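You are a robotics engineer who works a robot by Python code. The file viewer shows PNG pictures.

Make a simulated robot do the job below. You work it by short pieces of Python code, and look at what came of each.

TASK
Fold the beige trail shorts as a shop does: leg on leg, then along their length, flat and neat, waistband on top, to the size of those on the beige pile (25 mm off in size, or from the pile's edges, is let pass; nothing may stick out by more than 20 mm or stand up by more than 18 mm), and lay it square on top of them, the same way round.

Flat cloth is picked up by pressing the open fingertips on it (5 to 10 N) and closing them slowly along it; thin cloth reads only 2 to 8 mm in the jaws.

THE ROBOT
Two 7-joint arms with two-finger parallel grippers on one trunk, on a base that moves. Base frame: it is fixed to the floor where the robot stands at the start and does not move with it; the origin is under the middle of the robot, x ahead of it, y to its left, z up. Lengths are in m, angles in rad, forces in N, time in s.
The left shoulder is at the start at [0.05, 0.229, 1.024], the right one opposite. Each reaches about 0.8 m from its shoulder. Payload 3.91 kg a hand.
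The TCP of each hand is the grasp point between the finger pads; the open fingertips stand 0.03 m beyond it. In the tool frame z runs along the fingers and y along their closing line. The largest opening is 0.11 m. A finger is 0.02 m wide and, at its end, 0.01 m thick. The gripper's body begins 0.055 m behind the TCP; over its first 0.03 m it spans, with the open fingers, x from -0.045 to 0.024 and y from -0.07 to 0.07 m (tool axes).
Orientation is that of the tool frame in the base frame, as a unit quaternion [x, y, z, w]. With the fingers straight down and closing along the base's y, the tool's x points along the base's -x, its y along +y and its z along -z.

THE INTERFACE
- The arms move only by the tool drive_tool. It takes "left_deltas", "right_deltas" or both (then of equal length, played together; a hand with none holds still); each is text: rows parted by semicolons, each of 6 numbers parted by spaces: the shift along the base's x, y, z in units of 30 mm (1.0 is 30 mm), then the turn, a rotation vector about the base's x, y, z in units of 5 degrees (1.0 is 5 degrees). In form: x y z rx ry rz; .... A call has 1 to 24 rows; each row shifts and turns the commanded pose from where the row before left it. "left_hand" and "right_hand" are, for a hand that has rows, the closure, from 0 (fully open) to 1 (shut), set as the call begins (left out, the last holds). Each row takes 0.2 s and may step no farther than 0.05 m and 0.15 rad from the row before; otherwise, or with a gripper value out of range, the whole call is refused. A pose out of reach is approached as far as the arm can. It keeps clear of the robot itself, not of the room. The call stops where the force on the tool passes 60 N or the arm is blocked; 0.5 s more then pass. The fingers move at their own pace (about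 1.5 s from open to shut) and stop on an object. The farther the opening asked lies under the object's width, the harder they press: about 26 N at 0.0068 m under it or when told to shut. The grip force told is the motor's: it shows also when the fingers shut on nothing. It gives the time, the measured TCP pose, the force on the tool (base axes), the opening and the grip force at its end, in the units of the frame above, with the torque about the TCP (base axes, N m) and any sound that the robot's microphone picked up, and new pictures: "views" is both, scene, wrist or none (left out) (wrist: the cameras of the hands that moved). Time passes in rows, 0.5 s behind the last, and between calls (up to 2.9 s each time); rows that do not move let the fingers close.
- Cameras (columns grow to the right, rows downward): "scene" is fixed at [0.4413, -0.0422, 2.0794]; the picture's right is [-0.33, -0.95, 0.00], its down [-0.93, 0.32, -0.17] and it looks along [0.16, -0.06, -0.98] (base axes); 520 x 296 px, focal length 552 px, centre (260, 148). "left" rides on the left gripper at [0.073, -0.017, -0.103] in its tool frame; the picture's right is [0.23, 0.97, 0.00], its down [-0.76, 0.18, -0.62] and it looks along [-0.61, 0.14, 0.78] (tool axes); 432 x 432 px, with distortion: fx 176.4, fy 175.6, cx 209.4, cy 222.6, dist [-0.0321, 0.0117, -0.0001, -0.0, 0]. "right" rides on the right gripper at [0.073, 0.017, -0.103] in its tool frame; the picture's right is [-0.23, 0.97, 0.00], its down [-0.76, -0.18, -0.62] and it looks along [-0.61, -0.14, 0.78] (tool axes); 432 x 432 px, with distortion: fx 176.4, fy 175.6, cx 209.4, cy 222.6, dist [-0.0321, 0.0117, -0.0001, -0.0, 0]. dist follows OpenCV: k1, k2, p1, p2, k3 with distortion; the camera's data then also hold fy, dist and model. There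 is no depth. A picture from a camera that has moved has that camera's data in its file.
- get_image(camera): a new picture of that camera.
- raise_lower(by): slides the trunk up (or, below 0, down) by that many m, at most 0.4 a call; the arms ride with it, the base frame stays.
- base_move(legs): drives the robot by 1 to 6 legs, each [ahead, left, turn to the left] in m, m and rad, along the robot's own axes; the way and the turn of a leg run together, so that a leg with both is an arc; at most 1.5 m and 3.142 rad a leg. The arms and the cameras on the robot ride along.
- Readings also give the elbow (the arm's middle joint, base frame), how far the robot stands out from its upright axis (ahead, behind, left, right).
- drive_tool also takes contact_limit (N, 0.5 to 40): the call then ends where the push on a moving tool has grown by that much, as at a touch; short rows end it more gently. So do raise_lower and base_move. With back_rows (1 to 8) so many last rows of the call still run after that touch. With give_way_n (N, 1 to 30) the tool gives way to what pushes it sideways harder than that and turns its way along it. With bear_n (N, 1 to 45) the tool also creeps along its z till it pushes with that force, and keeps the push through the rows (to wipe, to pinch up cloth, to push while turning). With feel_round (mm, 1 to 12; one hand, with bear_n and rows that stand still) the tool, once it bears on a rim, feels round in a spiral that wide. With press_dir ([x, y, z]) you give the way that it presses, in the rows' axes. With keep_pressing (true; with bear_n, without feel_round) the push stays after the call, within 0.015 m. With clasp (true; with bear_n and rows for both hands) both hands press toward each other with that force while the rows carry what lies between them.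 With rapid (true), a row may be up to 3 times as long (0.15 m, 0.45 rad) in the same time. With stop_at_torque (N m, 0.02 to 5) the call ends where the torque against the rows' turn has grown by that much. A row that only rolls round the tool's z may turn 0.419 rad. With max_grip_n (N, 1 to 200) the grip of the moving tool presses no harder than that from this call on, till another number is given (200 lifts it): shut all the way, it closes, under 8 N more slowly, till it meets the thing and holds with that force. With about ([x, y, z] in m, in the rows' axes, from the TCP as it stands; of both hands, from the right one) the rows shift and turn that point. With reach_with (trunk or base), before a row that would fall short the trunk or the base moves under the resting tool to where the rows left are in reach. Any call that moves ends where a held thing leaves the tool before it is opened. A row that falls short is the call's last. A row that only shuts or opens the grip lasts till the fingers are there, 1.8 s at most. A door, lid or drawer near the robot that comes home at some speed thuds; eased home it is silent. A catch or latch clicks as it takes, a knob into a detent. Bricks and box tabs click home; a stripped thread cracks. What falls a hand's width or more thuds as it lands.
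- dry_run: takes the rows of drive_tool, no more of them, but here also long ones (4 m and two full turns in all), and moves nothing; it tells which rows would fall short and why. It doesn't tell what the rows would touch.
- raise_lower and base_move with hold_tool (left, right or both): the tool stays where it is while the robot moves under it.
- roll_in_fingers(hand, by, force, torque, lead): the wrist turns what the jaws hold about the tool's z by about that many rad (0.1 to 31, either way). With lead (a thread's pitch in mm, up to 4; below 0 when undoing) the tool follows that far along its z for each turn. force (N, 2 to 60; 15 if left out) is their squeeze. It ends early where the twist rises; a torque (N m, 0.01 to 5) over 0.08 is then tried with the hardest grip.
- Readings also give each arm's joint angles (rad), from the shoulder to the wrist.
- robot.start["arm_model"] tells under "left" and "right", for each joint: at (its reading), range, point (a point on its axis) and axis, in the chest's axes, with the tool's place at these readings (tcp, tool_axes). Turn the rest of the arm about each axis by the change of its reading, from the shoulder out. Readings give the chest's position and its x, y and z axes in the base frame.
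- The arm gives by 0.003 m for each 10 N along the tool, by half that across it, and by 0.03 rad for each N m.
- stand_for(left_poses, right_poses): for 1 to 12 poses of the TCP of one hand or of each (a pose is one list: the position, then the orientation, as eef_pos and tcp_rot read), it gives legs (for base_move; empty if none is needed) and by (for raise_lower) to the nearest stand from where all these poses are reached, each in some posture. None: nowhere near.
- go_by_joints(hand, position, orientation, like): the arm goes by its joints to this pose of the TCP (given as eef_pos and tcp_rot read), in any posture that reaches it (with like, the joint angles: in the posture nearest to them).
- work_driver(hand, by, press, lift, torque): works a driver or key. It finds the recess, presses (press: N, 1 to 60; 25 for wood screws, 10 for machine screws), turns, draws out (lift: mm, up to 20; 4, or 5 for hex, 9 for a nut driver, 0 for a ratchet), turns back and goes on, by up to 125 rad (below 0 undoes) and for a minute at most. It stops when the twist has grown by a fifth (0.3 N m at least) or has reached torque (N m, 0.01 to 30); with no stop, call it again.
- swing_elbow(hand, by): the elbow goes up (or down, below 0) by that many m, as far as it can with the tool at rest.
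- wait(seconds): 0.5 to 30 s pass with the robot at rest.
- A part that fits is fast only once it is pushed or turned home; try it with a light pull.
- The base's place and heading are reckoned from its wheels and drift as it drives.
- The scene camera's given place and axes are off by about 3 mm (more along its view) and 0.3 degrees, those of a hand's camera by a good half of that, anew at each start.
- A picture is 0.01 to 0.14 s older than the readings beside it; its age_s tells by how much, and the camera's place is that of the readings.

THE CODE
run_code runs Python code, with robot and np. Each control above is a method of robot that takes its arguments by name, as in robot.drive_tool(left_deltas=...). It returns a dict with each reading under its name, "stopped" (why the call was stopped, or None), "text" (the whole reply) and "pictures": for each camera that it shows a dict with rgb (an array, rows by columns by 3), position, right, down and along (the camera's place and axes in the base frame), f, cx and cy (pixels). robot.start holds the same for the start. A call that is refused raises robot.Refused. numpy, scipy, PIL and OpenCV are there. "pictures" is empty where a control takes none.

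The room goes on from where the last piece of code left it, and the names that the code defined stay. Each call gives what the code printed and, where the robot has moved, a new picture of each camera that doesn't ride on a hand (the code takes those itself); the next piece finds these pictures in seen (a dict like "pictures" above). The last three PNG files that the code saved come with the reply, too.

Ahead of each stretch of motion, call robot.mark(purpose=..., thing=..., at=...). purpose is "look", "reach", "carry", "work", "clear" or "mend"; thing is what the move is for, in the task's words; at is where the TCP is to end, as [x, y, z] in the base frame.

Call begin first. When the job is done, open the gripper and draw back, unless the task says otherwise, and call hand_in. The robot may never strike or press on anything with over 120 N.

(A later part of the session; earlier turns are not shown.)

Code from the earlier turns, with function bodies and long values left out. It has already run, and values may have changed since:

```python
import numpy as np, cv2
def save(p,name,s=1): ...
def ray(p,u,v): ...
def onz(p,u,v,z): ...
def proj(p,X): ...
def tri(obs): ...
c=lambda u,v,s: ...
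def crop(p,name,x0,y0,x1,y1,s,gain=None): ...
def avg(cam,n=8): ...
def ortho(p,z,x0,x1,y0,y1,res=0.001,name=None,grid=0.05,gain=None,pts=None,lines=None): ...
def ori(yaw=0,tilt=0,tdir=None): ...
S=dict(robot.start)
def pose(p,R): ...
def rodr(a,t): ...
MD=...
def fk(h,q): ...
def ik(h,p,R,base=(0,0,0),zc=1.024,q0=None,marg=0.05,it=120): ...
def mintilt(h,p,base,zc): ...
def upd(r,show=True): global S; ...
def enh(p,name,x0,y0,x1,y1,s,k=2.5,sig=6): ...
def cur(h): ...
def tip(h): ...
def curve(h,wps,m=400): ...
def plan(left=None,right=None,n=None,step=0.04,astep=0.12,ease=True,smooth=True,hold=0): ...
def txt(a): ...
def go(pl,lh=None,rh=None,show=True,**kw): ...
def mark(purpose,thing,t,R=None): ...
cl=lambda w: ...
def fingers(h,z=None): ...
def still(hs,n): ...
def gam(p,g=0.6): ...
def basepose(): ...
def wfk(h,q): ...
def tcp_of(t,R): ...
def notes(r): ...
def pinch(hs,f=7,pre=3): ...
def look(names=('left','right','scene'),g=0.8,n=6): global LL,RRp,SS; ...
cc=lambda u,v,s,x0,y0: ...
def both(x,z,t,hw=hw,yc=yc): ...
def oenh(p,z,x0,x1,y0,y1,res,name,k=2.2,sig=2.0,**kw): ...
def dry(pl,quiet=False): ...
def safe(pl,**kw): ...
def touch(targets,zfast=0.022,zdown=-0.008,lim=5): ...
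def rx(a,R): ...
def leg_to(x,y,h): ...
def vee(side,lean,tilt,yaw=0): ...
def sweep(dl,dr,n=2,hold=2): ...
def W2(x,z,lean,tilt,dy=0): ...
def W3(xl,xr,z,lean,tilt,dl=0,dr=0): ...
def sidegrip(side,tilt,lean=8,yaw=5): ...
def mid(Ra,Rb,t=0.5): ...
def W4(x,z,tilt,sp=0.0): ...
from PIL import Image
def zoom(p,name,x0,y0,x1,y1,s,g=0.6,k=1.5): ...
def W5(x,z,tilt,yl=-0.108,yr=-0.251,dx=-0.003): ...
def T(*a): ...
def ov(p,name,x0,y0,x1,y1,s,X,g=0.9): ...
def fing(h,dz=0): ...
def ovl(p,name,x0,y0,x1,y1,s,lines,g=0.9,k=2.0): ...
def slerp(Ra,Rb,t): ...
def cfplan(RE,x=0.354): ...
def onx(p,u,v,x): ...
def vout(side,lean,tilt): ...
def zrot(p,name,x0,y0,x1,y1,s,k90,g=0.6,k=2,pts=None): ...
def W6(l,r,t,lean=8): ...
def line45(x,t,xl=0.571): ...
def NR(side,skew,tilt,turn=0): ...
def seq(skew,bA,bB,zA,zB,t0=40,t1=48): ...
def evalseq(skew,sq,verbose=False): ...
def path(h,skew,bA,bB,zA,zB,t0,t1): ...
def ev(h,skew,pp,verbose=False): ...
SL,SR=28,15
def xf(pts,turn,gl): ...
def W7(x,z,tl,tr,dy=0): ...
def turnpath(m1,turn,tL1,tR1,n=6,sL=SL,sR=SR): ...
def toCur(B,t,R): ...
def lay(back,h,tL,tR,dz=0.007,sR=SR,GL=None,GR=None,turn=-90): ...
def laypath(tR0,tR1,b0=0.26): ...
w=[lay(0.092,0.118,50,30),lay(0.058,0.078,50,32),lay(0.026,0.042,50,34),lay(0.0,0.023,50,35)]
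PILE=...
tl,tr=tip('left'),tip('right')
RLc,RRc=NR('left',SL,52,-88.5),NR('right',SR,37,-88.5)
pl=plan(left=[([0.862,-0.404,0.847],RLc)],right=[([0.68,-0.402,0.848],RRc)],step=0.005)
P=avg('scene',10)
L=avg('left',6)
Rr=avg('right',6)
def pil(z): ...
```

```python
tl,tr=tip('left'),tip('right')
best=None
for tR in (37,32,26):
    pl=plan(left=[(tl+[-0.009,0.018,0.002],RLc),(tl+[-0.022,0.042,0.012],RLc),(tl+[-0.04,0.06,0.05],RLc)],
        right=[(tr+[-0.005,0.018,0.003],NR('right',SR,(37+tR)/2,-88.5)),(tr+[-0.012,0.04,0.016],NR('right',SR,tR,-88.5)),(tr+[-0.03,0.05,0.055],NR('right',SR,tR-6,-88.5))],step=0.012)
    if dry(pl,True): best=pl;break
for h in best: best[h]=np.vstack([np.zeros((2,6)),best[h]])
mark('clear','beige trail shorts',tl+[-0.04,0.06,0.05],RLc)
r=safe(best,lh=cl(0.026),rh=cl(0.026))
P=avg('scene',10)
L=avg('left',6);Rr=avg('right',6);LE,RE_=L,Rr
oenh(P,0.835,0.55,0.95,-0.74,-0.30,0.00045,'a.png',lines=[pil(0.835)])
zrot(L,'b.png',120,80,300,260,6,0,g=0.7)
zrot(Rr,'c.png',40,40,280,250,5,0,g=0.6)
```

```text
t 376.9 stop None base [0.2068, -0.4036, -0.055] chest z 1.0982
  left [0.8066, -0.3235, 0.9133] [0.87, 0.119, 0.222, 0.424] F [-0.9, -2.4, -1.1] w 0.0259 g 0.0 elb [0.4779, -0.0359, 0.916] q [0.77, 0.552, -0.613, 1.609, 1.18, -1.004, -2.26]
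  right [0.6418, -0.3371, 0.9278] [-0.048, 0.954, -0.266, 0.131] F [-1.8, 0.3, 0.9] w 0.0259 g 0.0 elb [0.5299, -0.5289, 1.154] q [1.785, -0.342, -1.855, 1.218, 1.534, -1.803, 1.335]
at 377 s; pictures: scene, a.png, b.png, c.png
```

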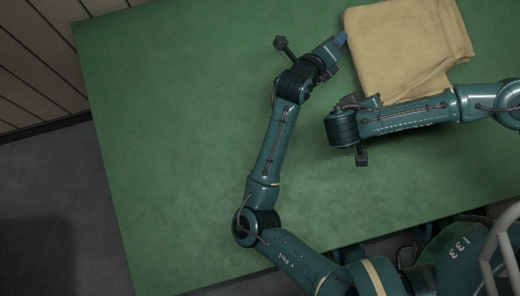

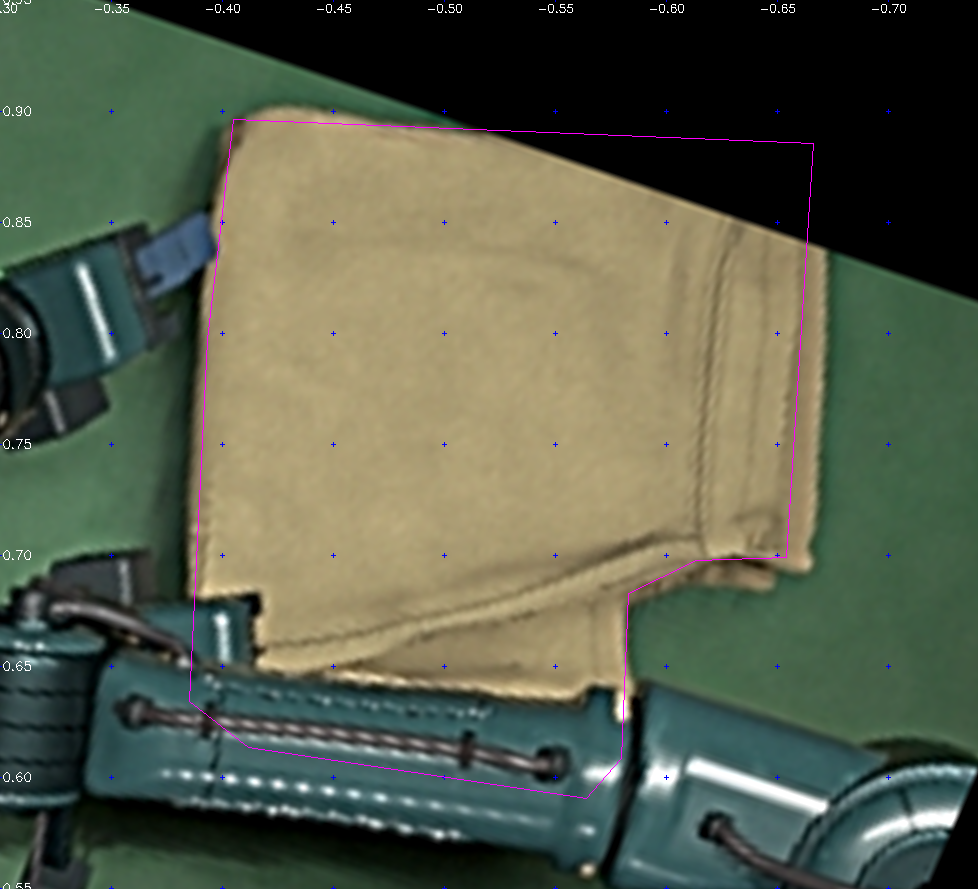

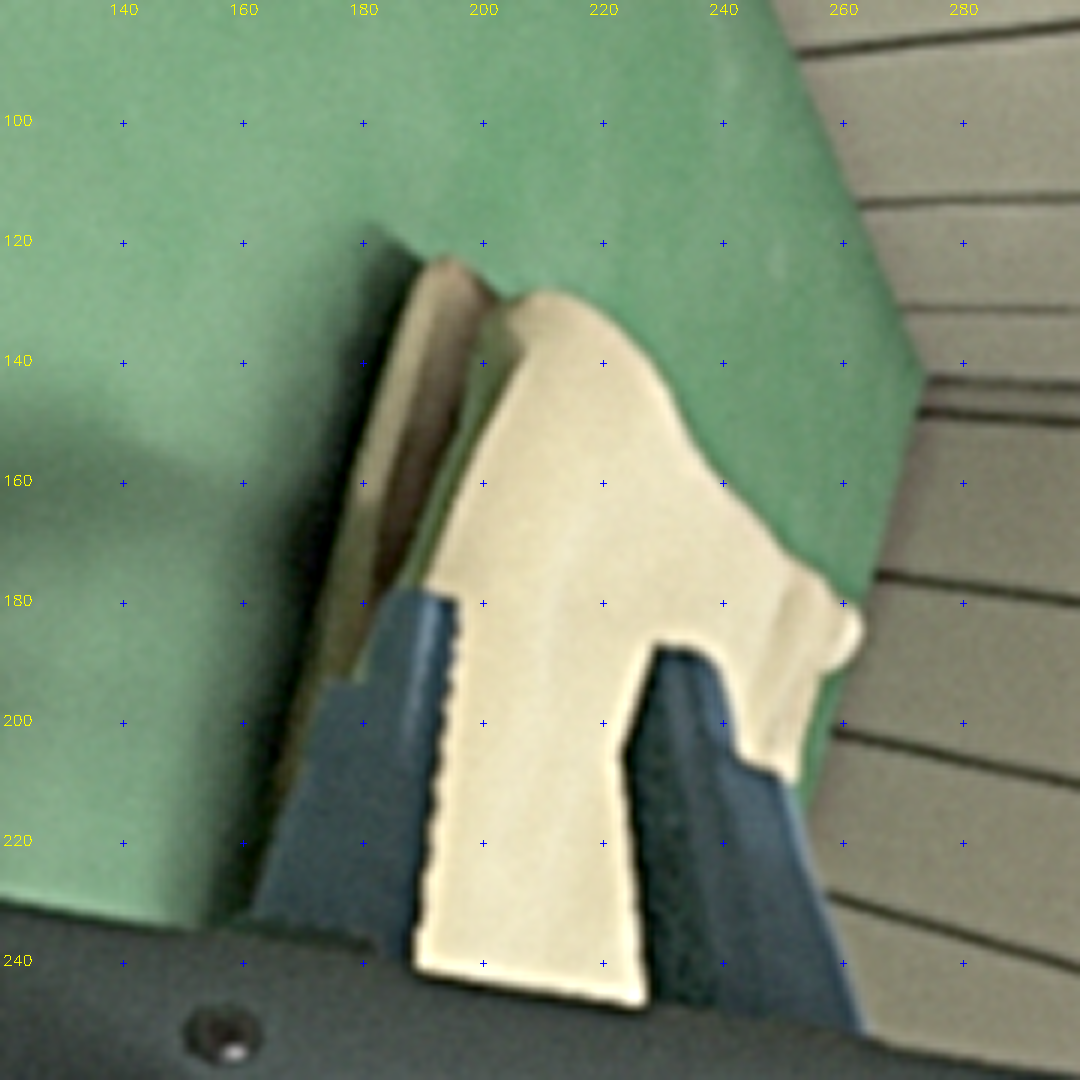

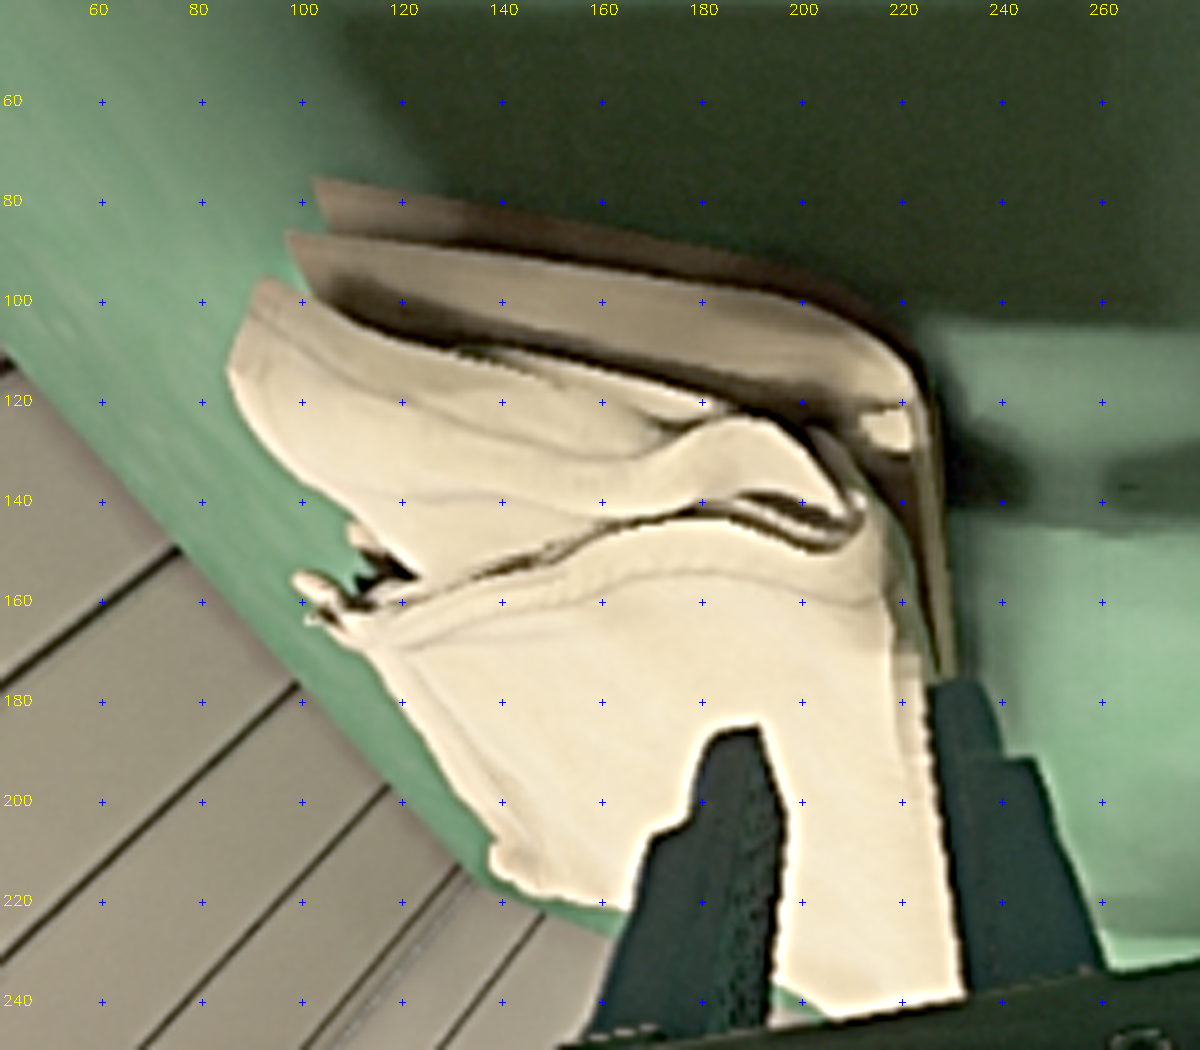

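```python
def ony(p,u,v,y):
    d=ray(p,u,v)[0];o=np.array(p['position']);return (o+d*(y-o[1])/d[1]).round(4)
print(LE['position'],RE_['position'])
print('pile corner',[ony(LE,194,123,y) for y in (-0.39,-0.395,-0.40)])
for uv in ((210,128),(220,132),(229,141),(238,159),(250,172),(263,183),(257,191),(253,208)):
    print(uv,[onx(LE,*uv,x) for x in (0.885,0.895,0.905)])
print('nose edge',[ony(LE,197,160,y) for y in (-0.38,-0.387,-0.394)])
print('pile edge',[ony(LE,181,160,y) for y in (-0.38,-0.387,-0.394)])
print('band bump',tri([(LE,263,184),(RE_,138,211)]))
print('R pile hem corner',[onz(RE_,97,86,z) for z in (0.81,0.815,0.82)],[onz(RE_,102,75,z) for z in (0.803,0.807)])
for uv in ((92,95),(86,114),(108,142),(98,155),(101,164)):
    print(uv,[ony(RE_,*uv,y) for y in (-0.555,-0.565,-0.575,-0.65)])
for uv in ((190,123),(200,150),(215,150),(190,154)):
    print(uv,[onx(RE_,*uv,x) for x in (0.625,0.64,0.65)])
```

```text
[ 0.82  -0.214  0.976] [ 0.543 -0.283  0.987]
pile corner [array([ 0.902, -0.39 ,  0.826]), array([ 0.904, -0.395,  0.822]), array([ 0.907, -0.4  ,  0.818])]
(210, 128) [array([ 0.885, -0.365,  0.869]), array([ 0.895, -0.388,  0.853]), array([ 0.905, -0.411,  0.836])]
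(220, 132) [array([ 0.885, -0.374,  0.876]), array([ 0.895, -0.398,  0.86 ]), array([ 0.905, -0.423,  0.845])]
(229, 141) [array([ 0.885, -0.398,  0.875]), array([ 0.895, -0.426,  0.859]), array([ 0.905, -0.454,  0.844])]
(238, 159) [array([ 0.885, -0.472,  0.856]), array([ 0.895, -0.512,  0.838]), array([ 0.905, -0.552,  0.819])]
(250, 172) [array([ 0.885, -0.565,  0.845]), array([ 0.895, -0.619,  0.825]), array([ 0.905, -0.673,  0.805])]
(263, 183) [array([ 0.885, -0.697,  0.84 ]), array([ 0.895, -0.771,  0.819]), array([ 0.905, -0.845,  0.798])]
(257, 191) [array([ 0.885, -0.974,  0.745]), array([ 0.895, -1.091,  0.71 ]), array([ 0.905, -1.207,  0.674])]
(253, 208) [array([0.885, 4.742, 2.474]), array([0.895, 5.504, 2.705]), array([0.905, 6.267, 2.936])]
nose edge [array([ 0.857, -0.38 ,  0.85 ]), array([ 0.858, -0.387,  0.844]), array([ 0.86 , -0.394,  0.839])]
pile edge [array([ 0.855, -0.38 ,  0.826]), array([ 0.856, -0.387,  0.82 ]), array([ 0.858, -0.394,  0.814])]
band bump (array([ 0.878, -0.669,  0.845]), array([0.004, 0.004]))
R pile hem corner [array([ 0.596, -0.566,  0.81 ]), array([ 0.594, -0.558,  0.815]), array([ 0.593, -0.55 ,  0.82 ])] [array([ 0.587, -0.553,  0.803]), array([ 0.586, -0.547,  0.807])]
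(92, 95) [array([ 0.599, -0.555,  0.83 ]), array([ 0.601, -0.565,  0.825]), array([ 0.603, -0.575,  0.819]), array([ 0.618, -0.65 ,  0.776])]
(86, 114) [array([ 0.611, -0.555,  0.853]), array([ 0.614, -0.565,  0.848]), array([ 0.616, -0.575,  0.843]), array([ 0.635, -0.65 ,  0.806])]
(108, 142) [array([ 0.653, -0.555,  0.851]), array([ 0.657, -0.565,  0.846]), array([ 0.661, -0.575,  0.841]), array([ 0.691, -0.65 ,  0.803])]
(98, 155) [array([ 0.657, -0.555,  0.876]), array([ 0.662, -0.565,  0.872]), array([ 0.666, -0.575,  0.867]), array([ 0.697, -0.65 ,  0.837])]
(101, 164) [array([ 0.669, -0.555,  0.881]), array([ 0.674, -0.565,  0.877]), array([ 0.679, -0.575,  0.873]), array([ 0.714, -0.65 ,  0.844])]
(190, 123) [array([ 0.625, -0.403,  0.839]), array([ 0.64 , -0.425,  0.812]), array([ 0.65 , -0.44 ,  0.794])]
(200, 150) [array([ 0.625, -0.368,  0.879]), array([ 0.64 , -0.383,  0.86 ]), array([ 0.65 , -0.394,  0.847])]
(215, 150) [array([ 0.625, -0.355,  0.877]), array([ 0.64 , -0.368,  0.857]), array([ 0.65 , -0.377,  0.844])]
(190, 154) [array([ 0.625, -0.374,  0.886]), array([ 0.64 , -0.391,  0.868]), array([ 0.65 , -0.402,  0.856])]
at 377 s; pictures: none, as the robot has not moved
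```

```python
RPL=ori(150,25,-30);RPR=ori(0,3,0)
PL=np.array([0.889,-0.409,0.842]);PR=np.array([0.648,-0.399,0.838])
pl=plan(left=[(PL+[-0.02,0.012,0.05],slerp(cur('left')[1],RPL,0.8)),(PL+[0,0,0.025],RPL),(PL,RPL)],right=[(PR+[0,0.012,0.055],slerp(cur('right')[1],RPR,0.8)),(PR+[0,0,0.028],RPR),(PR,RPR)],step=0.014,astep=0.12)
print(len(pl['left']))
mark('work','beige trail shorts',PL,RPL)
r=safe(pl,lh=cl(0.008),rh=cl(0.008))
r=go(still(['left','right'],5),bear_n=12);notes(r)
print(tip('left'),tip('right'))
L=avg('left',4);Rr=avg('right',4)
zrot(L,'b.png',100,80,330,260,5,0,g=0.8)
zrot(Rr,'c.png',60,80,300,260,5,0,g=0.9)
```

```text
13
t 379.9 stop None base [0.2068, -0.4036, -0.055] chest z 1.0979
  left [0.8785, -0.4031, 0.8702] [0.942, -0.254, 0.211, 0.058] F [-0.4, -1.0, 1.8] w 0.0079 g 0.1 elb [0.5691, -0.1819, 1.015] q [1.269, 0.098, -1.08, 0.85, 0.963, -1.26, -2.957]
  right [0.6461, -0.3988, 0.8685] [0.001, 1.0, 0.001, 0.027] F [-1.0, -0.4, 0.8] w 0.0076 g 0.3 elb [0.5489, -0.6839, 1.1011] q [1.588, 0.164, -1.717, 1.569, 1.536, -1.414, 1.351]
t 381.4 stop None base [0.2068, -0.4036, -0.055] chest z 1.098
  left [0.8841, -0.4064, 0.8564] [0.942, -0.254, 0.212, 0.059] F [-0.8, -0.8, 3.1] w 0.0079 g 0.1 elb [0.5681, -0.193, 1.0129] q [1.264, 0.063, -1.082, 0.77, 0.962, -1.216, -2.991]
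  right [0.6468, -0.3986, 0.8557] [0.001, 1.0, 0.001, 0.029] F [-0.8, -0.2, 4.7] w 0.0076 g 0.1 elb [0.5489, -0.6829, 1.0931] q [1.566, 0.162, -1.73, 1.562, 1.51, -1.395, 1.351]
[ 0.895 -0.413  0.829] [ 0.649 -0.399  0.826]
at 383 s; pictures: scene, b.png, c.png
```

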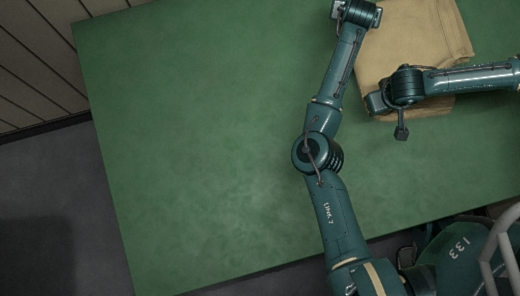

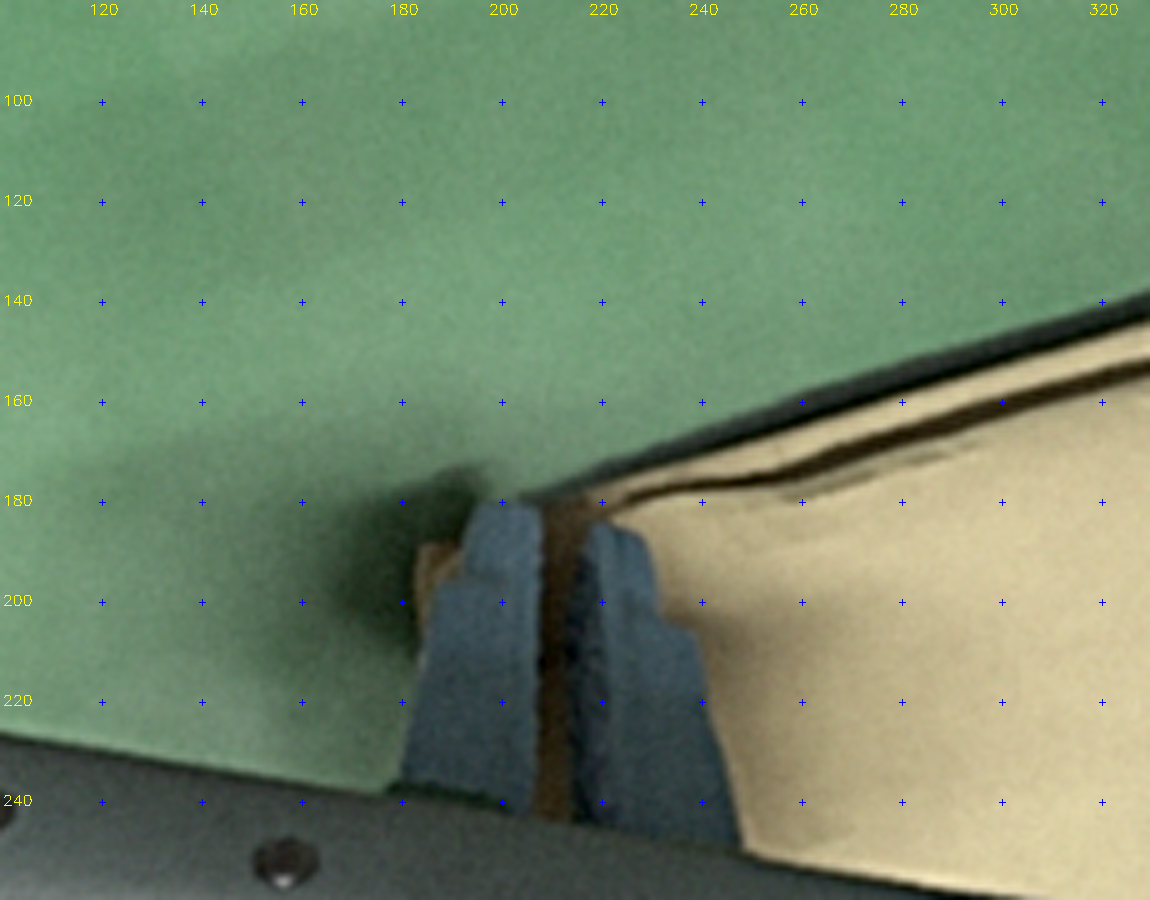

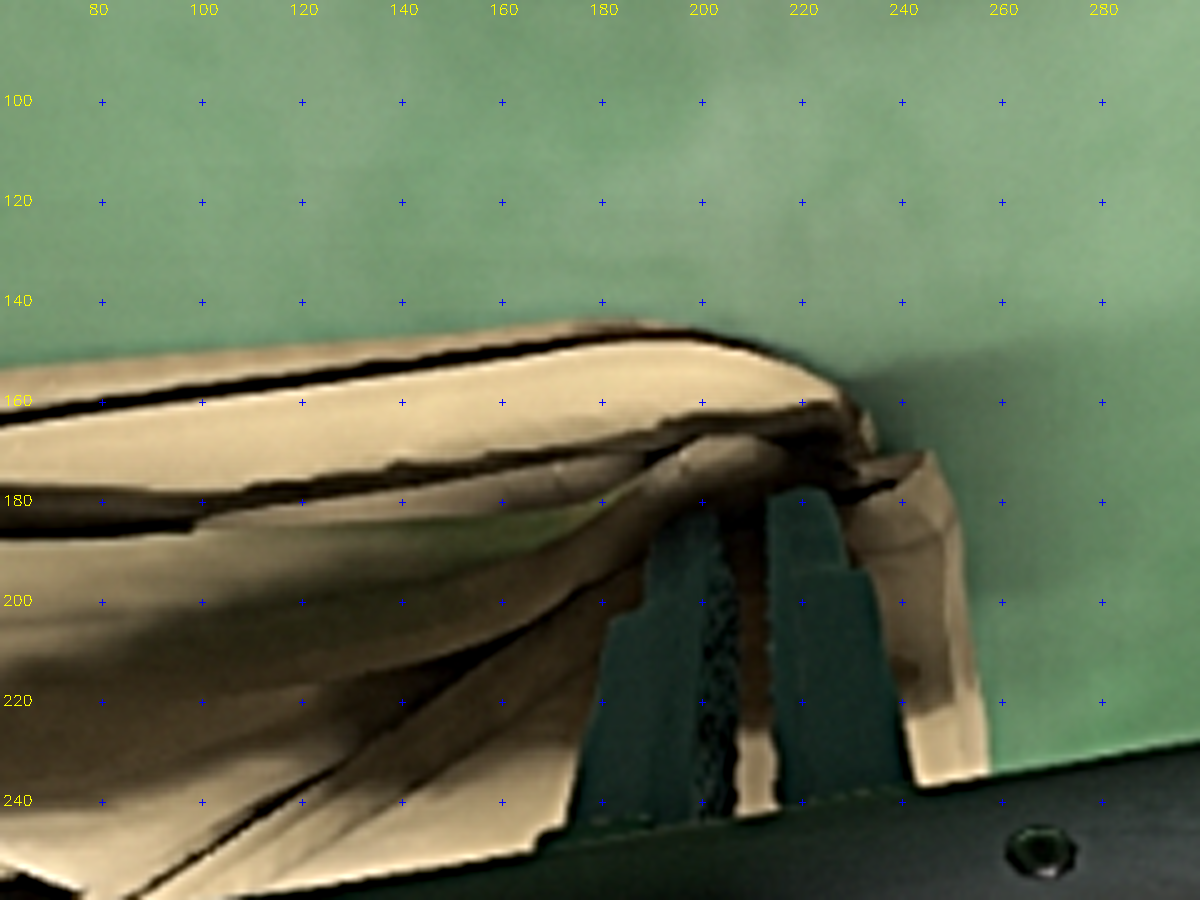

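```python
print(tip('left'), tip('right'))
print(S.keys())
L=avg('left',3); R_=avg('right',3); P=avg('scene',3)
from PIL import Image
Image.fromarray(L['rgb'].astype(np.uint8)).resize((864,864),Image.LANCZOS).save('a.png')
Image.fromarray(R_['rgb'].astype(np.uint8)).resize((864,864),Image.LANCZOS).save('b.png')
Image.fromarray(P['rgb'].astype(np.uint8)).resize((1040,592),Image.LANCZOS).save('c.png')
```

```text
[ 0.895 -0.413  0.829] [ 0.649 -0.399  0.826]
dict_keys(['stopped', 'text', 'time_s', 'left_eef_pos', 'left_tcp_rot', 'left_contact_force', 'left_torque', 'left_grip_width', 'left_gripper_force', 'left_joint angles', 'left_elbow', 'right_eef_pos', 'right_tcp_rot', 'right_contact_force', 'right_torque', 'right_grip_width', 'right_gripper_force', 'right_joint angles', 'right_elbow', 'trunk travel left (down, up)', 'robot x, y, heading', 'stands out', 'chest position', 'chest axes', 'pictures', 'arm_model', "left joints allow a turn about the tool's z of", "right joints allow a turn about the tool's z of", 'stopped in row 7 (left hand)', 'left_mean force', 'right_mean force', 'right hand out of reach, approached as far as the arm can', 'stopped in row 3 (right hand)', 'stopped in row 15 (left hand)', 'cut short'])
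at 387 s; pictures: a.png, b.png, c.png
```

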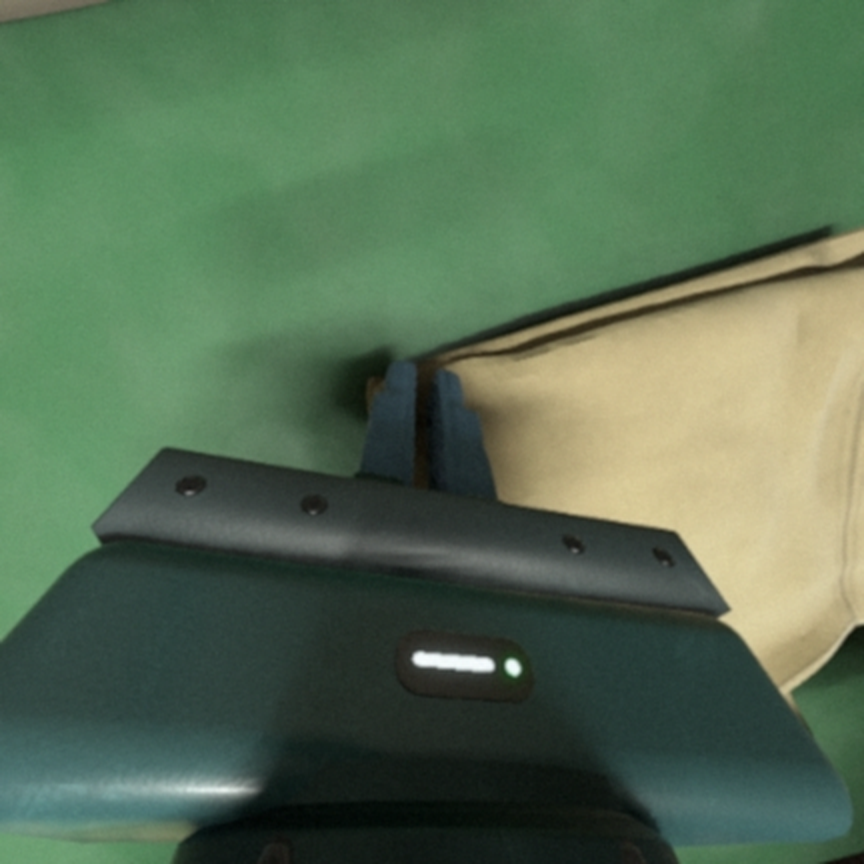

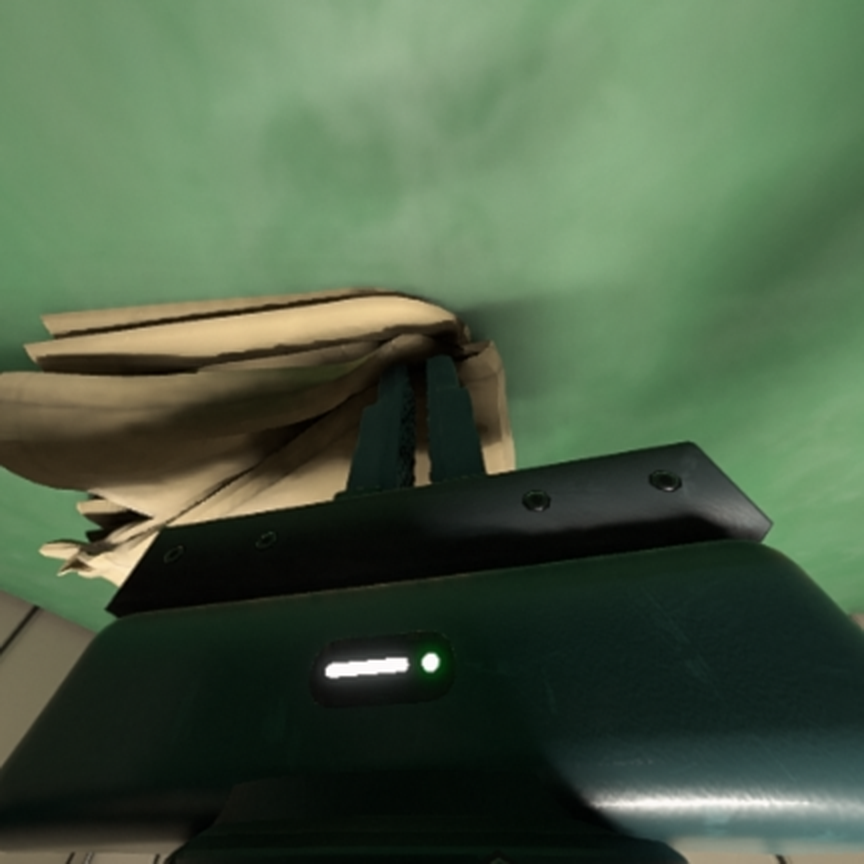

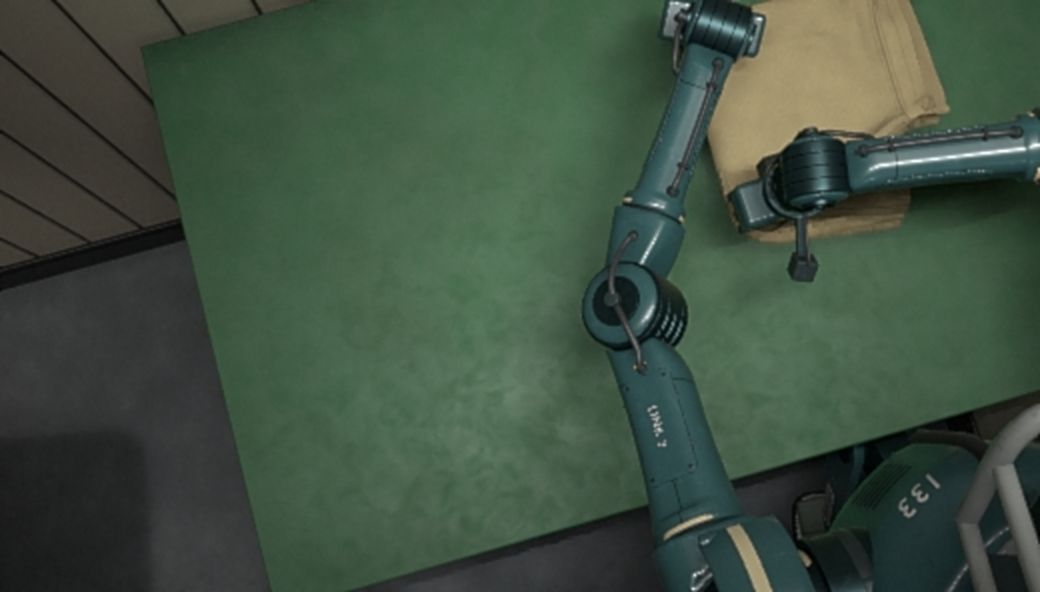

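```python
Rl=cur('left')[1]; Rr=cur('right')[1]
tl=tip('left'); tr=tip('right')
mark('work','beige trail shorts',tr+[0,0,-0.006],Rr)
d=np.zeros((5,6)); d[0:2,2]=-0.003/0.03
r=go({'left':d,'right':d.copy()},contact_limit=14); notes(r)
print(tip('left'),tip('right'))
```

```text
t 388.8 stop None base [0.2068, -0.4036, -0.055] chest z 1.098
  left [0.8839, -0.4064, 0.8527] [0.942, -0.254, 0.214, 0.059] F [-0.3, -0.4, 7.6] w 0.0079 g 0.1 elb [0.5678, -0.1932, 1.011] q [1.257, 0.061, -1.082, 0.766, 0.958, -1.204, -2.995]
  right [0.6467, -0.3987, 0.8525] [0.001, 1.0, 0.001, 0.031] F [-0.7, -0.4, 8.9] w 0.0076 g 0.0 elb [0.549, -0.682, 1.0909] q [1.559, 0.161, -1.733, 1.559, 1.501, -1.389, 1.353]
[ 0.895 -0.413  0.826] [ 0.649 -0.399  0.823]
at 389 s; pictures: scene
```

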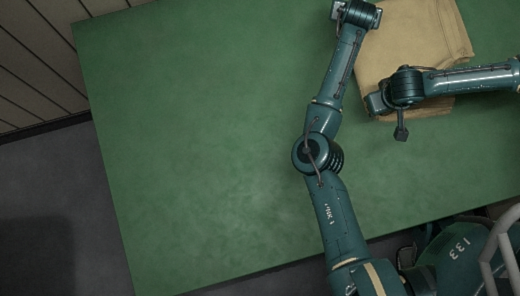

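```python
tl=tip('left'); tr=tip('right')
mark('clear','beige trail shorts',tr+[0,0,0.05],Rr)
pl=plan(left=[(tl+[0,0,0.02],Rl),(tl+[-0.004,0,0.05],Rl)],right=[(tr+[0,0,0.02],Rr),(tr+[0,0,0.05],Rr)],step=0.015)
r=safe(pl)
LF=avg('left',6); RF=avg('right',6)
zrot(LF,'a.png',120,110,432,330,3,0,g=0.8)
zrot(RF,'b.png',0,110,300,330,3,0,g=0.6)
zrot(RE_,'c.png',0,110,300,330,3,0,g=0.6)
print(LF['position'],RF['position'],RE_['position'],LE['position'])
```

```text
t 390.6 stop None base [0.2068, -0.4036, -0.055] chest z 1.0978
  left [0.8802, -0.4064, 0.8983] [0.943, -0.254, 0.208, 0.059] F [-0.4, -1.1, -0.8] w 0.0079 g 0.2 elb [0.573, -0.1872, 1.029] q [1.316, 0.082, -1.058, 0.834, 0.977, -1.311, -2.964]
  right [0.6471, -0.3986, 0.8979] [0.001, 1.0, 0.002, 0.024] F [-0.9, -0.5, -0.4] w 0.0076 g 0.2 elb [0.549, -0.685, 1.1119] q [1.621, 0.169, -1.663, 1.571, 1.574, -1.473, 1.34]
[ 0.909 -0.403  1.022] [ 0.569 -0.382  0.997] [ 0.543 -0.283  0.987] [ 0.82  -0.214  0.976]
at 391 s; pictures: scene, a.png, b.png, c.png
```

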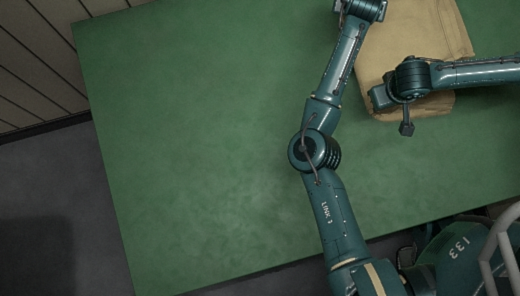

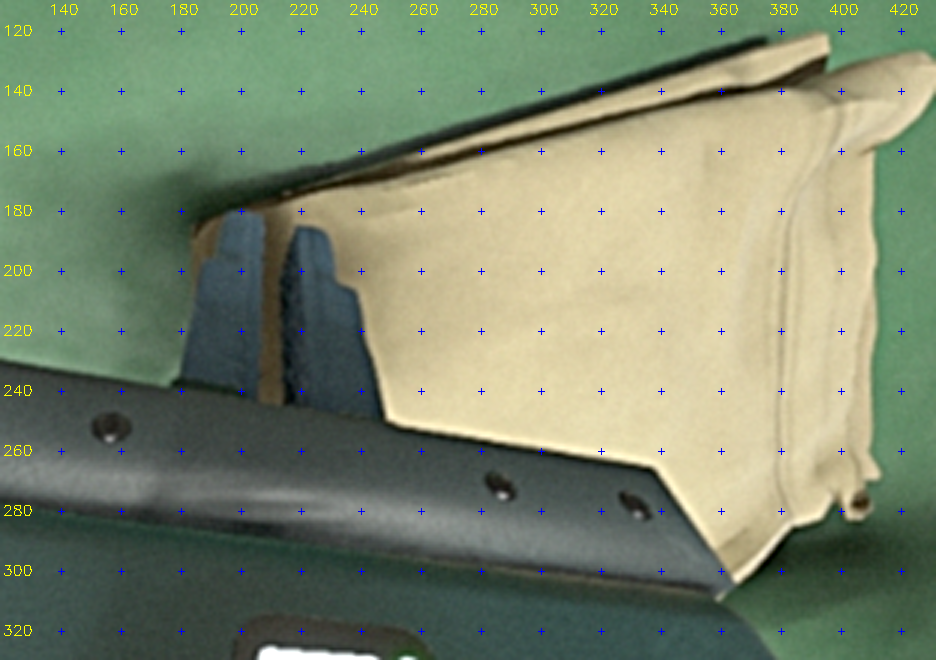

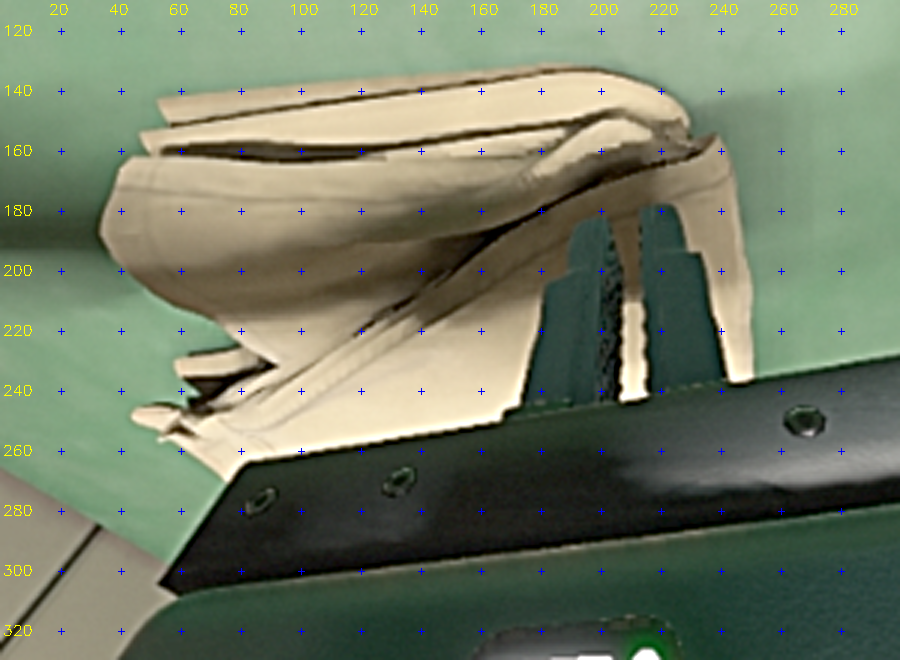

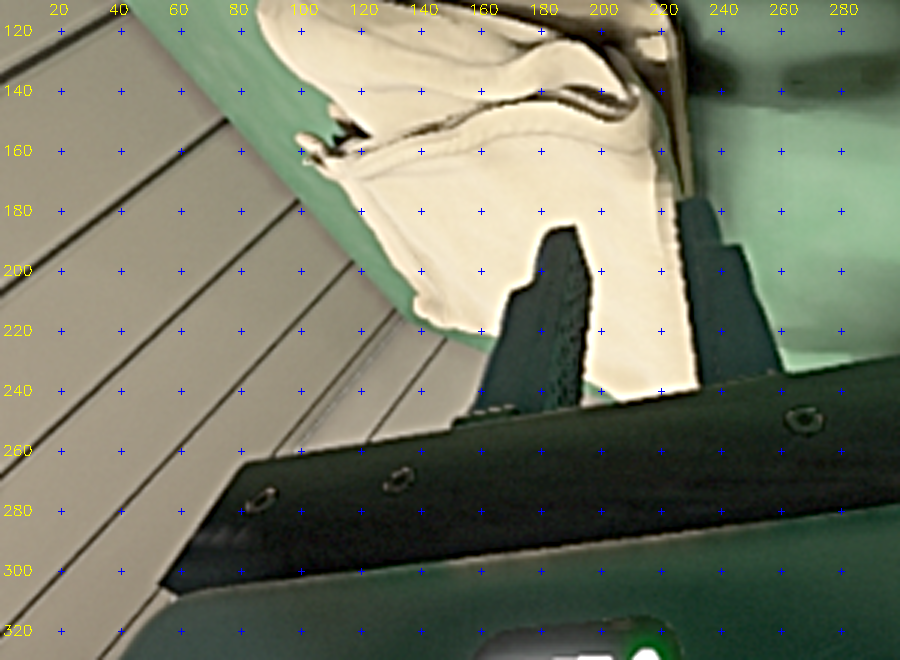

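```python
print(tri([(RF,237,156),(R_,246.5,170)]))
for yaw,tilt in((90,0),(75,0),(60,0),(90,15)):
    R1=ori(yaw,tilt)
    pl=plan(right=[(np.array([0.625,-0.555,0.89]),R1)])
    print(yaw,tilt,dry(pl,True))
print(S["right joints allow a turn about the tool's z of"],S["left joints allow a turn about the tool's z of"],S['stands out'])
```

```text
(array([ 0.648, -0.364,  0.8  ]), array([0.002, 0.002]))
90 0 True
75 0 True
60 0 True
90 15 True
[1.571, -4.189] [0.0, -5.236] [0.72, 0.3, 0.31, 0.32]
at 391 s; pictures: scene
```

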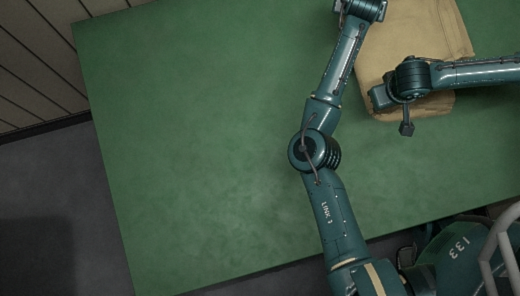

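```python
print(MD['right']['rg'], S['trunk travel left (down, up)'])
def simpath(h,wps,base,zc,q0):
    q=np.array(q0); out=[]
    p0,R0=cur(h)
    for t,R in wps:
        p1=np.array(t)-0.03*R.apply([0,0,1]); ymin=9
        for s in np.linspace(0,1,12):
            q,e,el=ik(h,p0+(p1-p0)*s,slerp(R0,R,s),base,zc,q); ymin=min(ymin,el[1])
        out.append((np.round(t,3),round(e,4),el.round(3),round(ymin,3),q.round(2)))
        p0,R0=p1,R
    return out
wps=[((0.625,-0.555,0.89),ori(90,5,0)),((0.615,-0.555,0.83),ori(90,5,0)),((0.71,-0.64,0.83),ori(90,5,0)),((0.875,-0.64,0.83),ori(90,22,0)),((0.86,-0.41,0.83),ori(90,22,0)),((0.71,-0.40,0.83),ori(90,5,0))]
for by in(-0.28,-0.25,-0.22):
    print(by)
    for o in simpath('right',wps,(0.2068,by,-0.055),1.098,S['right_joint angles']): print('  ',*o)
```

```text
[[-1.152  2.967]
 [-0.401  2.566]
 [-2.566  2.566]
 [ 0.035  2.513]
 [-2.862  2.862]
 [-2.007  2.007]
 [-3.002  3.002]] [-0.318, 0.185]
-0.28
   [ 0.625 -0.555  0.89 ] 0.0 [ 0.403 -0.777  1.118] -0.777 [ 1.7   1.04 -1.69  2.    1.56 -1.48 -0.67]
   [ 0.615 -0.555  0.83 ] 0.0001 [ 0.401 -0.779  1.098] -0.779 [ 1.59  1.05 -1.76  2.02  1.43 -1.36 -0.63]
   [ 0.71 -0.64  0.83] 0.0 [ 0.422 -0.766  1.096] -0.779 [ 1.58  0.97 -1.74  1.53  1.54 -1.34 -1.06]
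   [ 0.875 -0.64   0.83 ] 0.0001 [ 0.499 -0.688  1.077] -0.766 [ 1.5   0.61 -1.67  0.9   1.51 -1.05 -1.31]
   [ 0.86 -0.41  0.83] 0.0 [ 0.544 -0.592  1.084] -0.688 [ 1.53  0.27 -1.74  1.06  1.35 -1.12 -0.75]
   [ 0.71 -0.4   0.83] 0.0002 [ 0.524 -0.646  1.097] -0.646 [ 1.58  0.46 -1.73  1.55  1.5  -1.37 -0.52]
-0.25
   [ 0.625 -0.555  0.89 ] 0.0 [ 0.384 -0.758  1.116] -0.758 [ 1.7   1.11 -1.69  1.98  1.56 -1.48 -0.76]
   [ 0.615 -0.555  0.83 ] 0.0001 [ 0.381 -0.76   1.098] -0.76 [ 1.59  1.12 -1.76  2.    1.44 -1.35 -0.73]
   [ 0.71 -0.64  0.83] 0.0 [ 0.412 -0.743  1.096] -0.76 [ 1.58  1.01 -1.74  1.49  1.55 -1.33 -1.14]
   [ 0.875 -0.64   0.83 ] 0.0001 [ 0.496 -0.662  1.075] -0.743 [ 1.49  0.63 -1.66  0.83  1.55 -1.05 -1.41]
   [ 0.86 -0.41  0.83] 0.0 [ 0.537 -0.583  1.086] -0.662 [ 1.54  0.34 -1.74  1.09  1.36 -1.11 -0.79]
   [ 0.71 -0.4   0.83] 0.0002 [ 0.513 -0.637  1.1  ] -0.637 [ 1.59  0.53 -1.75  1.59  1.51 -1.35 -0.56]
-0.22
   [ 0.625 -0.555  0.89 ] 0.0 [ 0.366 -0.737  1.114] -0.737 [ 1.7   1.17 -1.69  1.95  1.56 -1.49 -0.85]
   [ 0.615 -0.555  0.83 ] 0.0001 [ 0.363 -0.738  1.098] -0.738 [ 1.6   1.19 -1.76  1.97  1.45 -1.35 -0.83]
   [ 0.71 -0.64  0.83] 0.0 [ 0.404 -0.718  1.096] -0.738 [ 1.58  1.04 -1.74  1.43  1.57 -1.33 -1.23]
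   [ 0.875 -0.64   0.83 ] 0.0001 [ 0.494 -0.634  1.074] -0.718 [ 1.48  0.64 -1.65  0.74  1.6  -1.05 -1.52]
   [ 0.86 -0.41  0.83] 0.0 [ 0.53  -0.572  1.087] -0.635 [ 1.55  0.41 -1.75  1.11  1.38 -1.09 -0.84]
   [ 0.71 -0.4   0.83] 0.0002 [ 0.501 -0.627  1.103] -0.627 [ 1.6   0.61 -1.77  1.61  1.52 -1.34 -0.62]
at 391 s; pictures: none, as the robot has not moved
```

```python
R1=ori(90,5,0); t1=np.array([0.622,-0.555,0.885])
mark('reach','beige trail shorts',t1,R1)
r=upd(robot.base_move(legs=[leg_to(0.203,-0.235,-0.055)],hold_tool='right')); notes(r)
print(tip('right'),tip('left'),S['stands out'])
```

```text
t 394.6 stop None base [0.2036, -0.2342, -0.06] chest z 1.0956
  left [0.8765, -0.2368, 0.8976] [0.943, -0.253, 0.209, 0.058] F [-0.5, -1.2, -0.8] w 0.0079 g 0.1 elb [0.5691, -0.018, 1.0279] q [1.319, 0.082, -1.058, 0.834, 0.977, -1.314, -2.965]
  right [0.6471, -0.3993, 0.8973] [-0.001, 1.0, 0.002, 0.025] F [-1.1, -0.4, -0.3] w 0.0076 g 0.0 elb [0.4839, -0.657, 1.1139] q [1.655, 0.667, -1.703, 1.829, 1.571, -1.452, 1.103]
[ 0.649 -0.399  0.867] [ 0.887 -0.243  0.87 ] [0.72, 0.3, 0.31, 0.47]
at 395 s; pictures: scene
```

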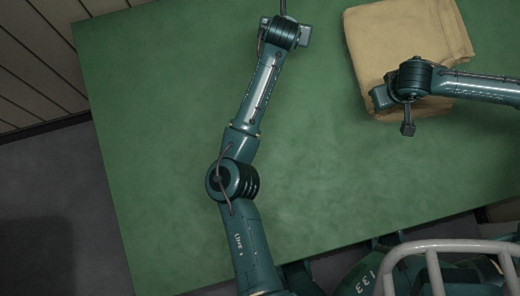

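```python
LG=avg('left',6)
pl=plan(right=[(np.array([0.638,-0.46,0.885]),ori(35,4,0)),(t1,R1)],step=0.025,astep=0.12)
r=safe(pl); print(S['stands out'])
RG=avg('right',8)
zrot(RG,'a.png',60,90,400,290,3,0,g=0.7)
zrot(LG,'b.png',252,110,432,330,5,0,g=0.9)
Image.fromarray(RG['rgb']).resize((864,864),Image.LANCZOS).save('c.png')
print(RG['position'],LG['position'])
```

```text
t 398.2 stop None base [0.2037, -0.2342, -0.06] chest z 1.0954
  left [0.8765, -0.2365, 0.8977] [0.943, -0.253, 0.209, 0.058] F [-0.5, -1.2, -0.8] w 0.0079 g 0.1 elb [0.5691, -0.018, 1.0279] q [1.319, 0.082, -1.058, 0.834, 0.977, -1.314, -2.965]
  right [0.6192, -0.5549, 0.915] [-0.705, 0.708, -0.031, 0.031] F [-1.1, -0.6, 0.0] w 0.0076 g 0.0 elb [0.371, -0.747, 1.1102] q [1.679, 1.136, -1.67, 1.957, 1.552, -1.489, -0.805]
[0.72, 0.3, 0.31, 0.57]
[ 0.593 -0.627  1.016] [ 0.905 -0.234  1.021]
at 398 s; pictures: scene, a.png, b.png, c.png
```

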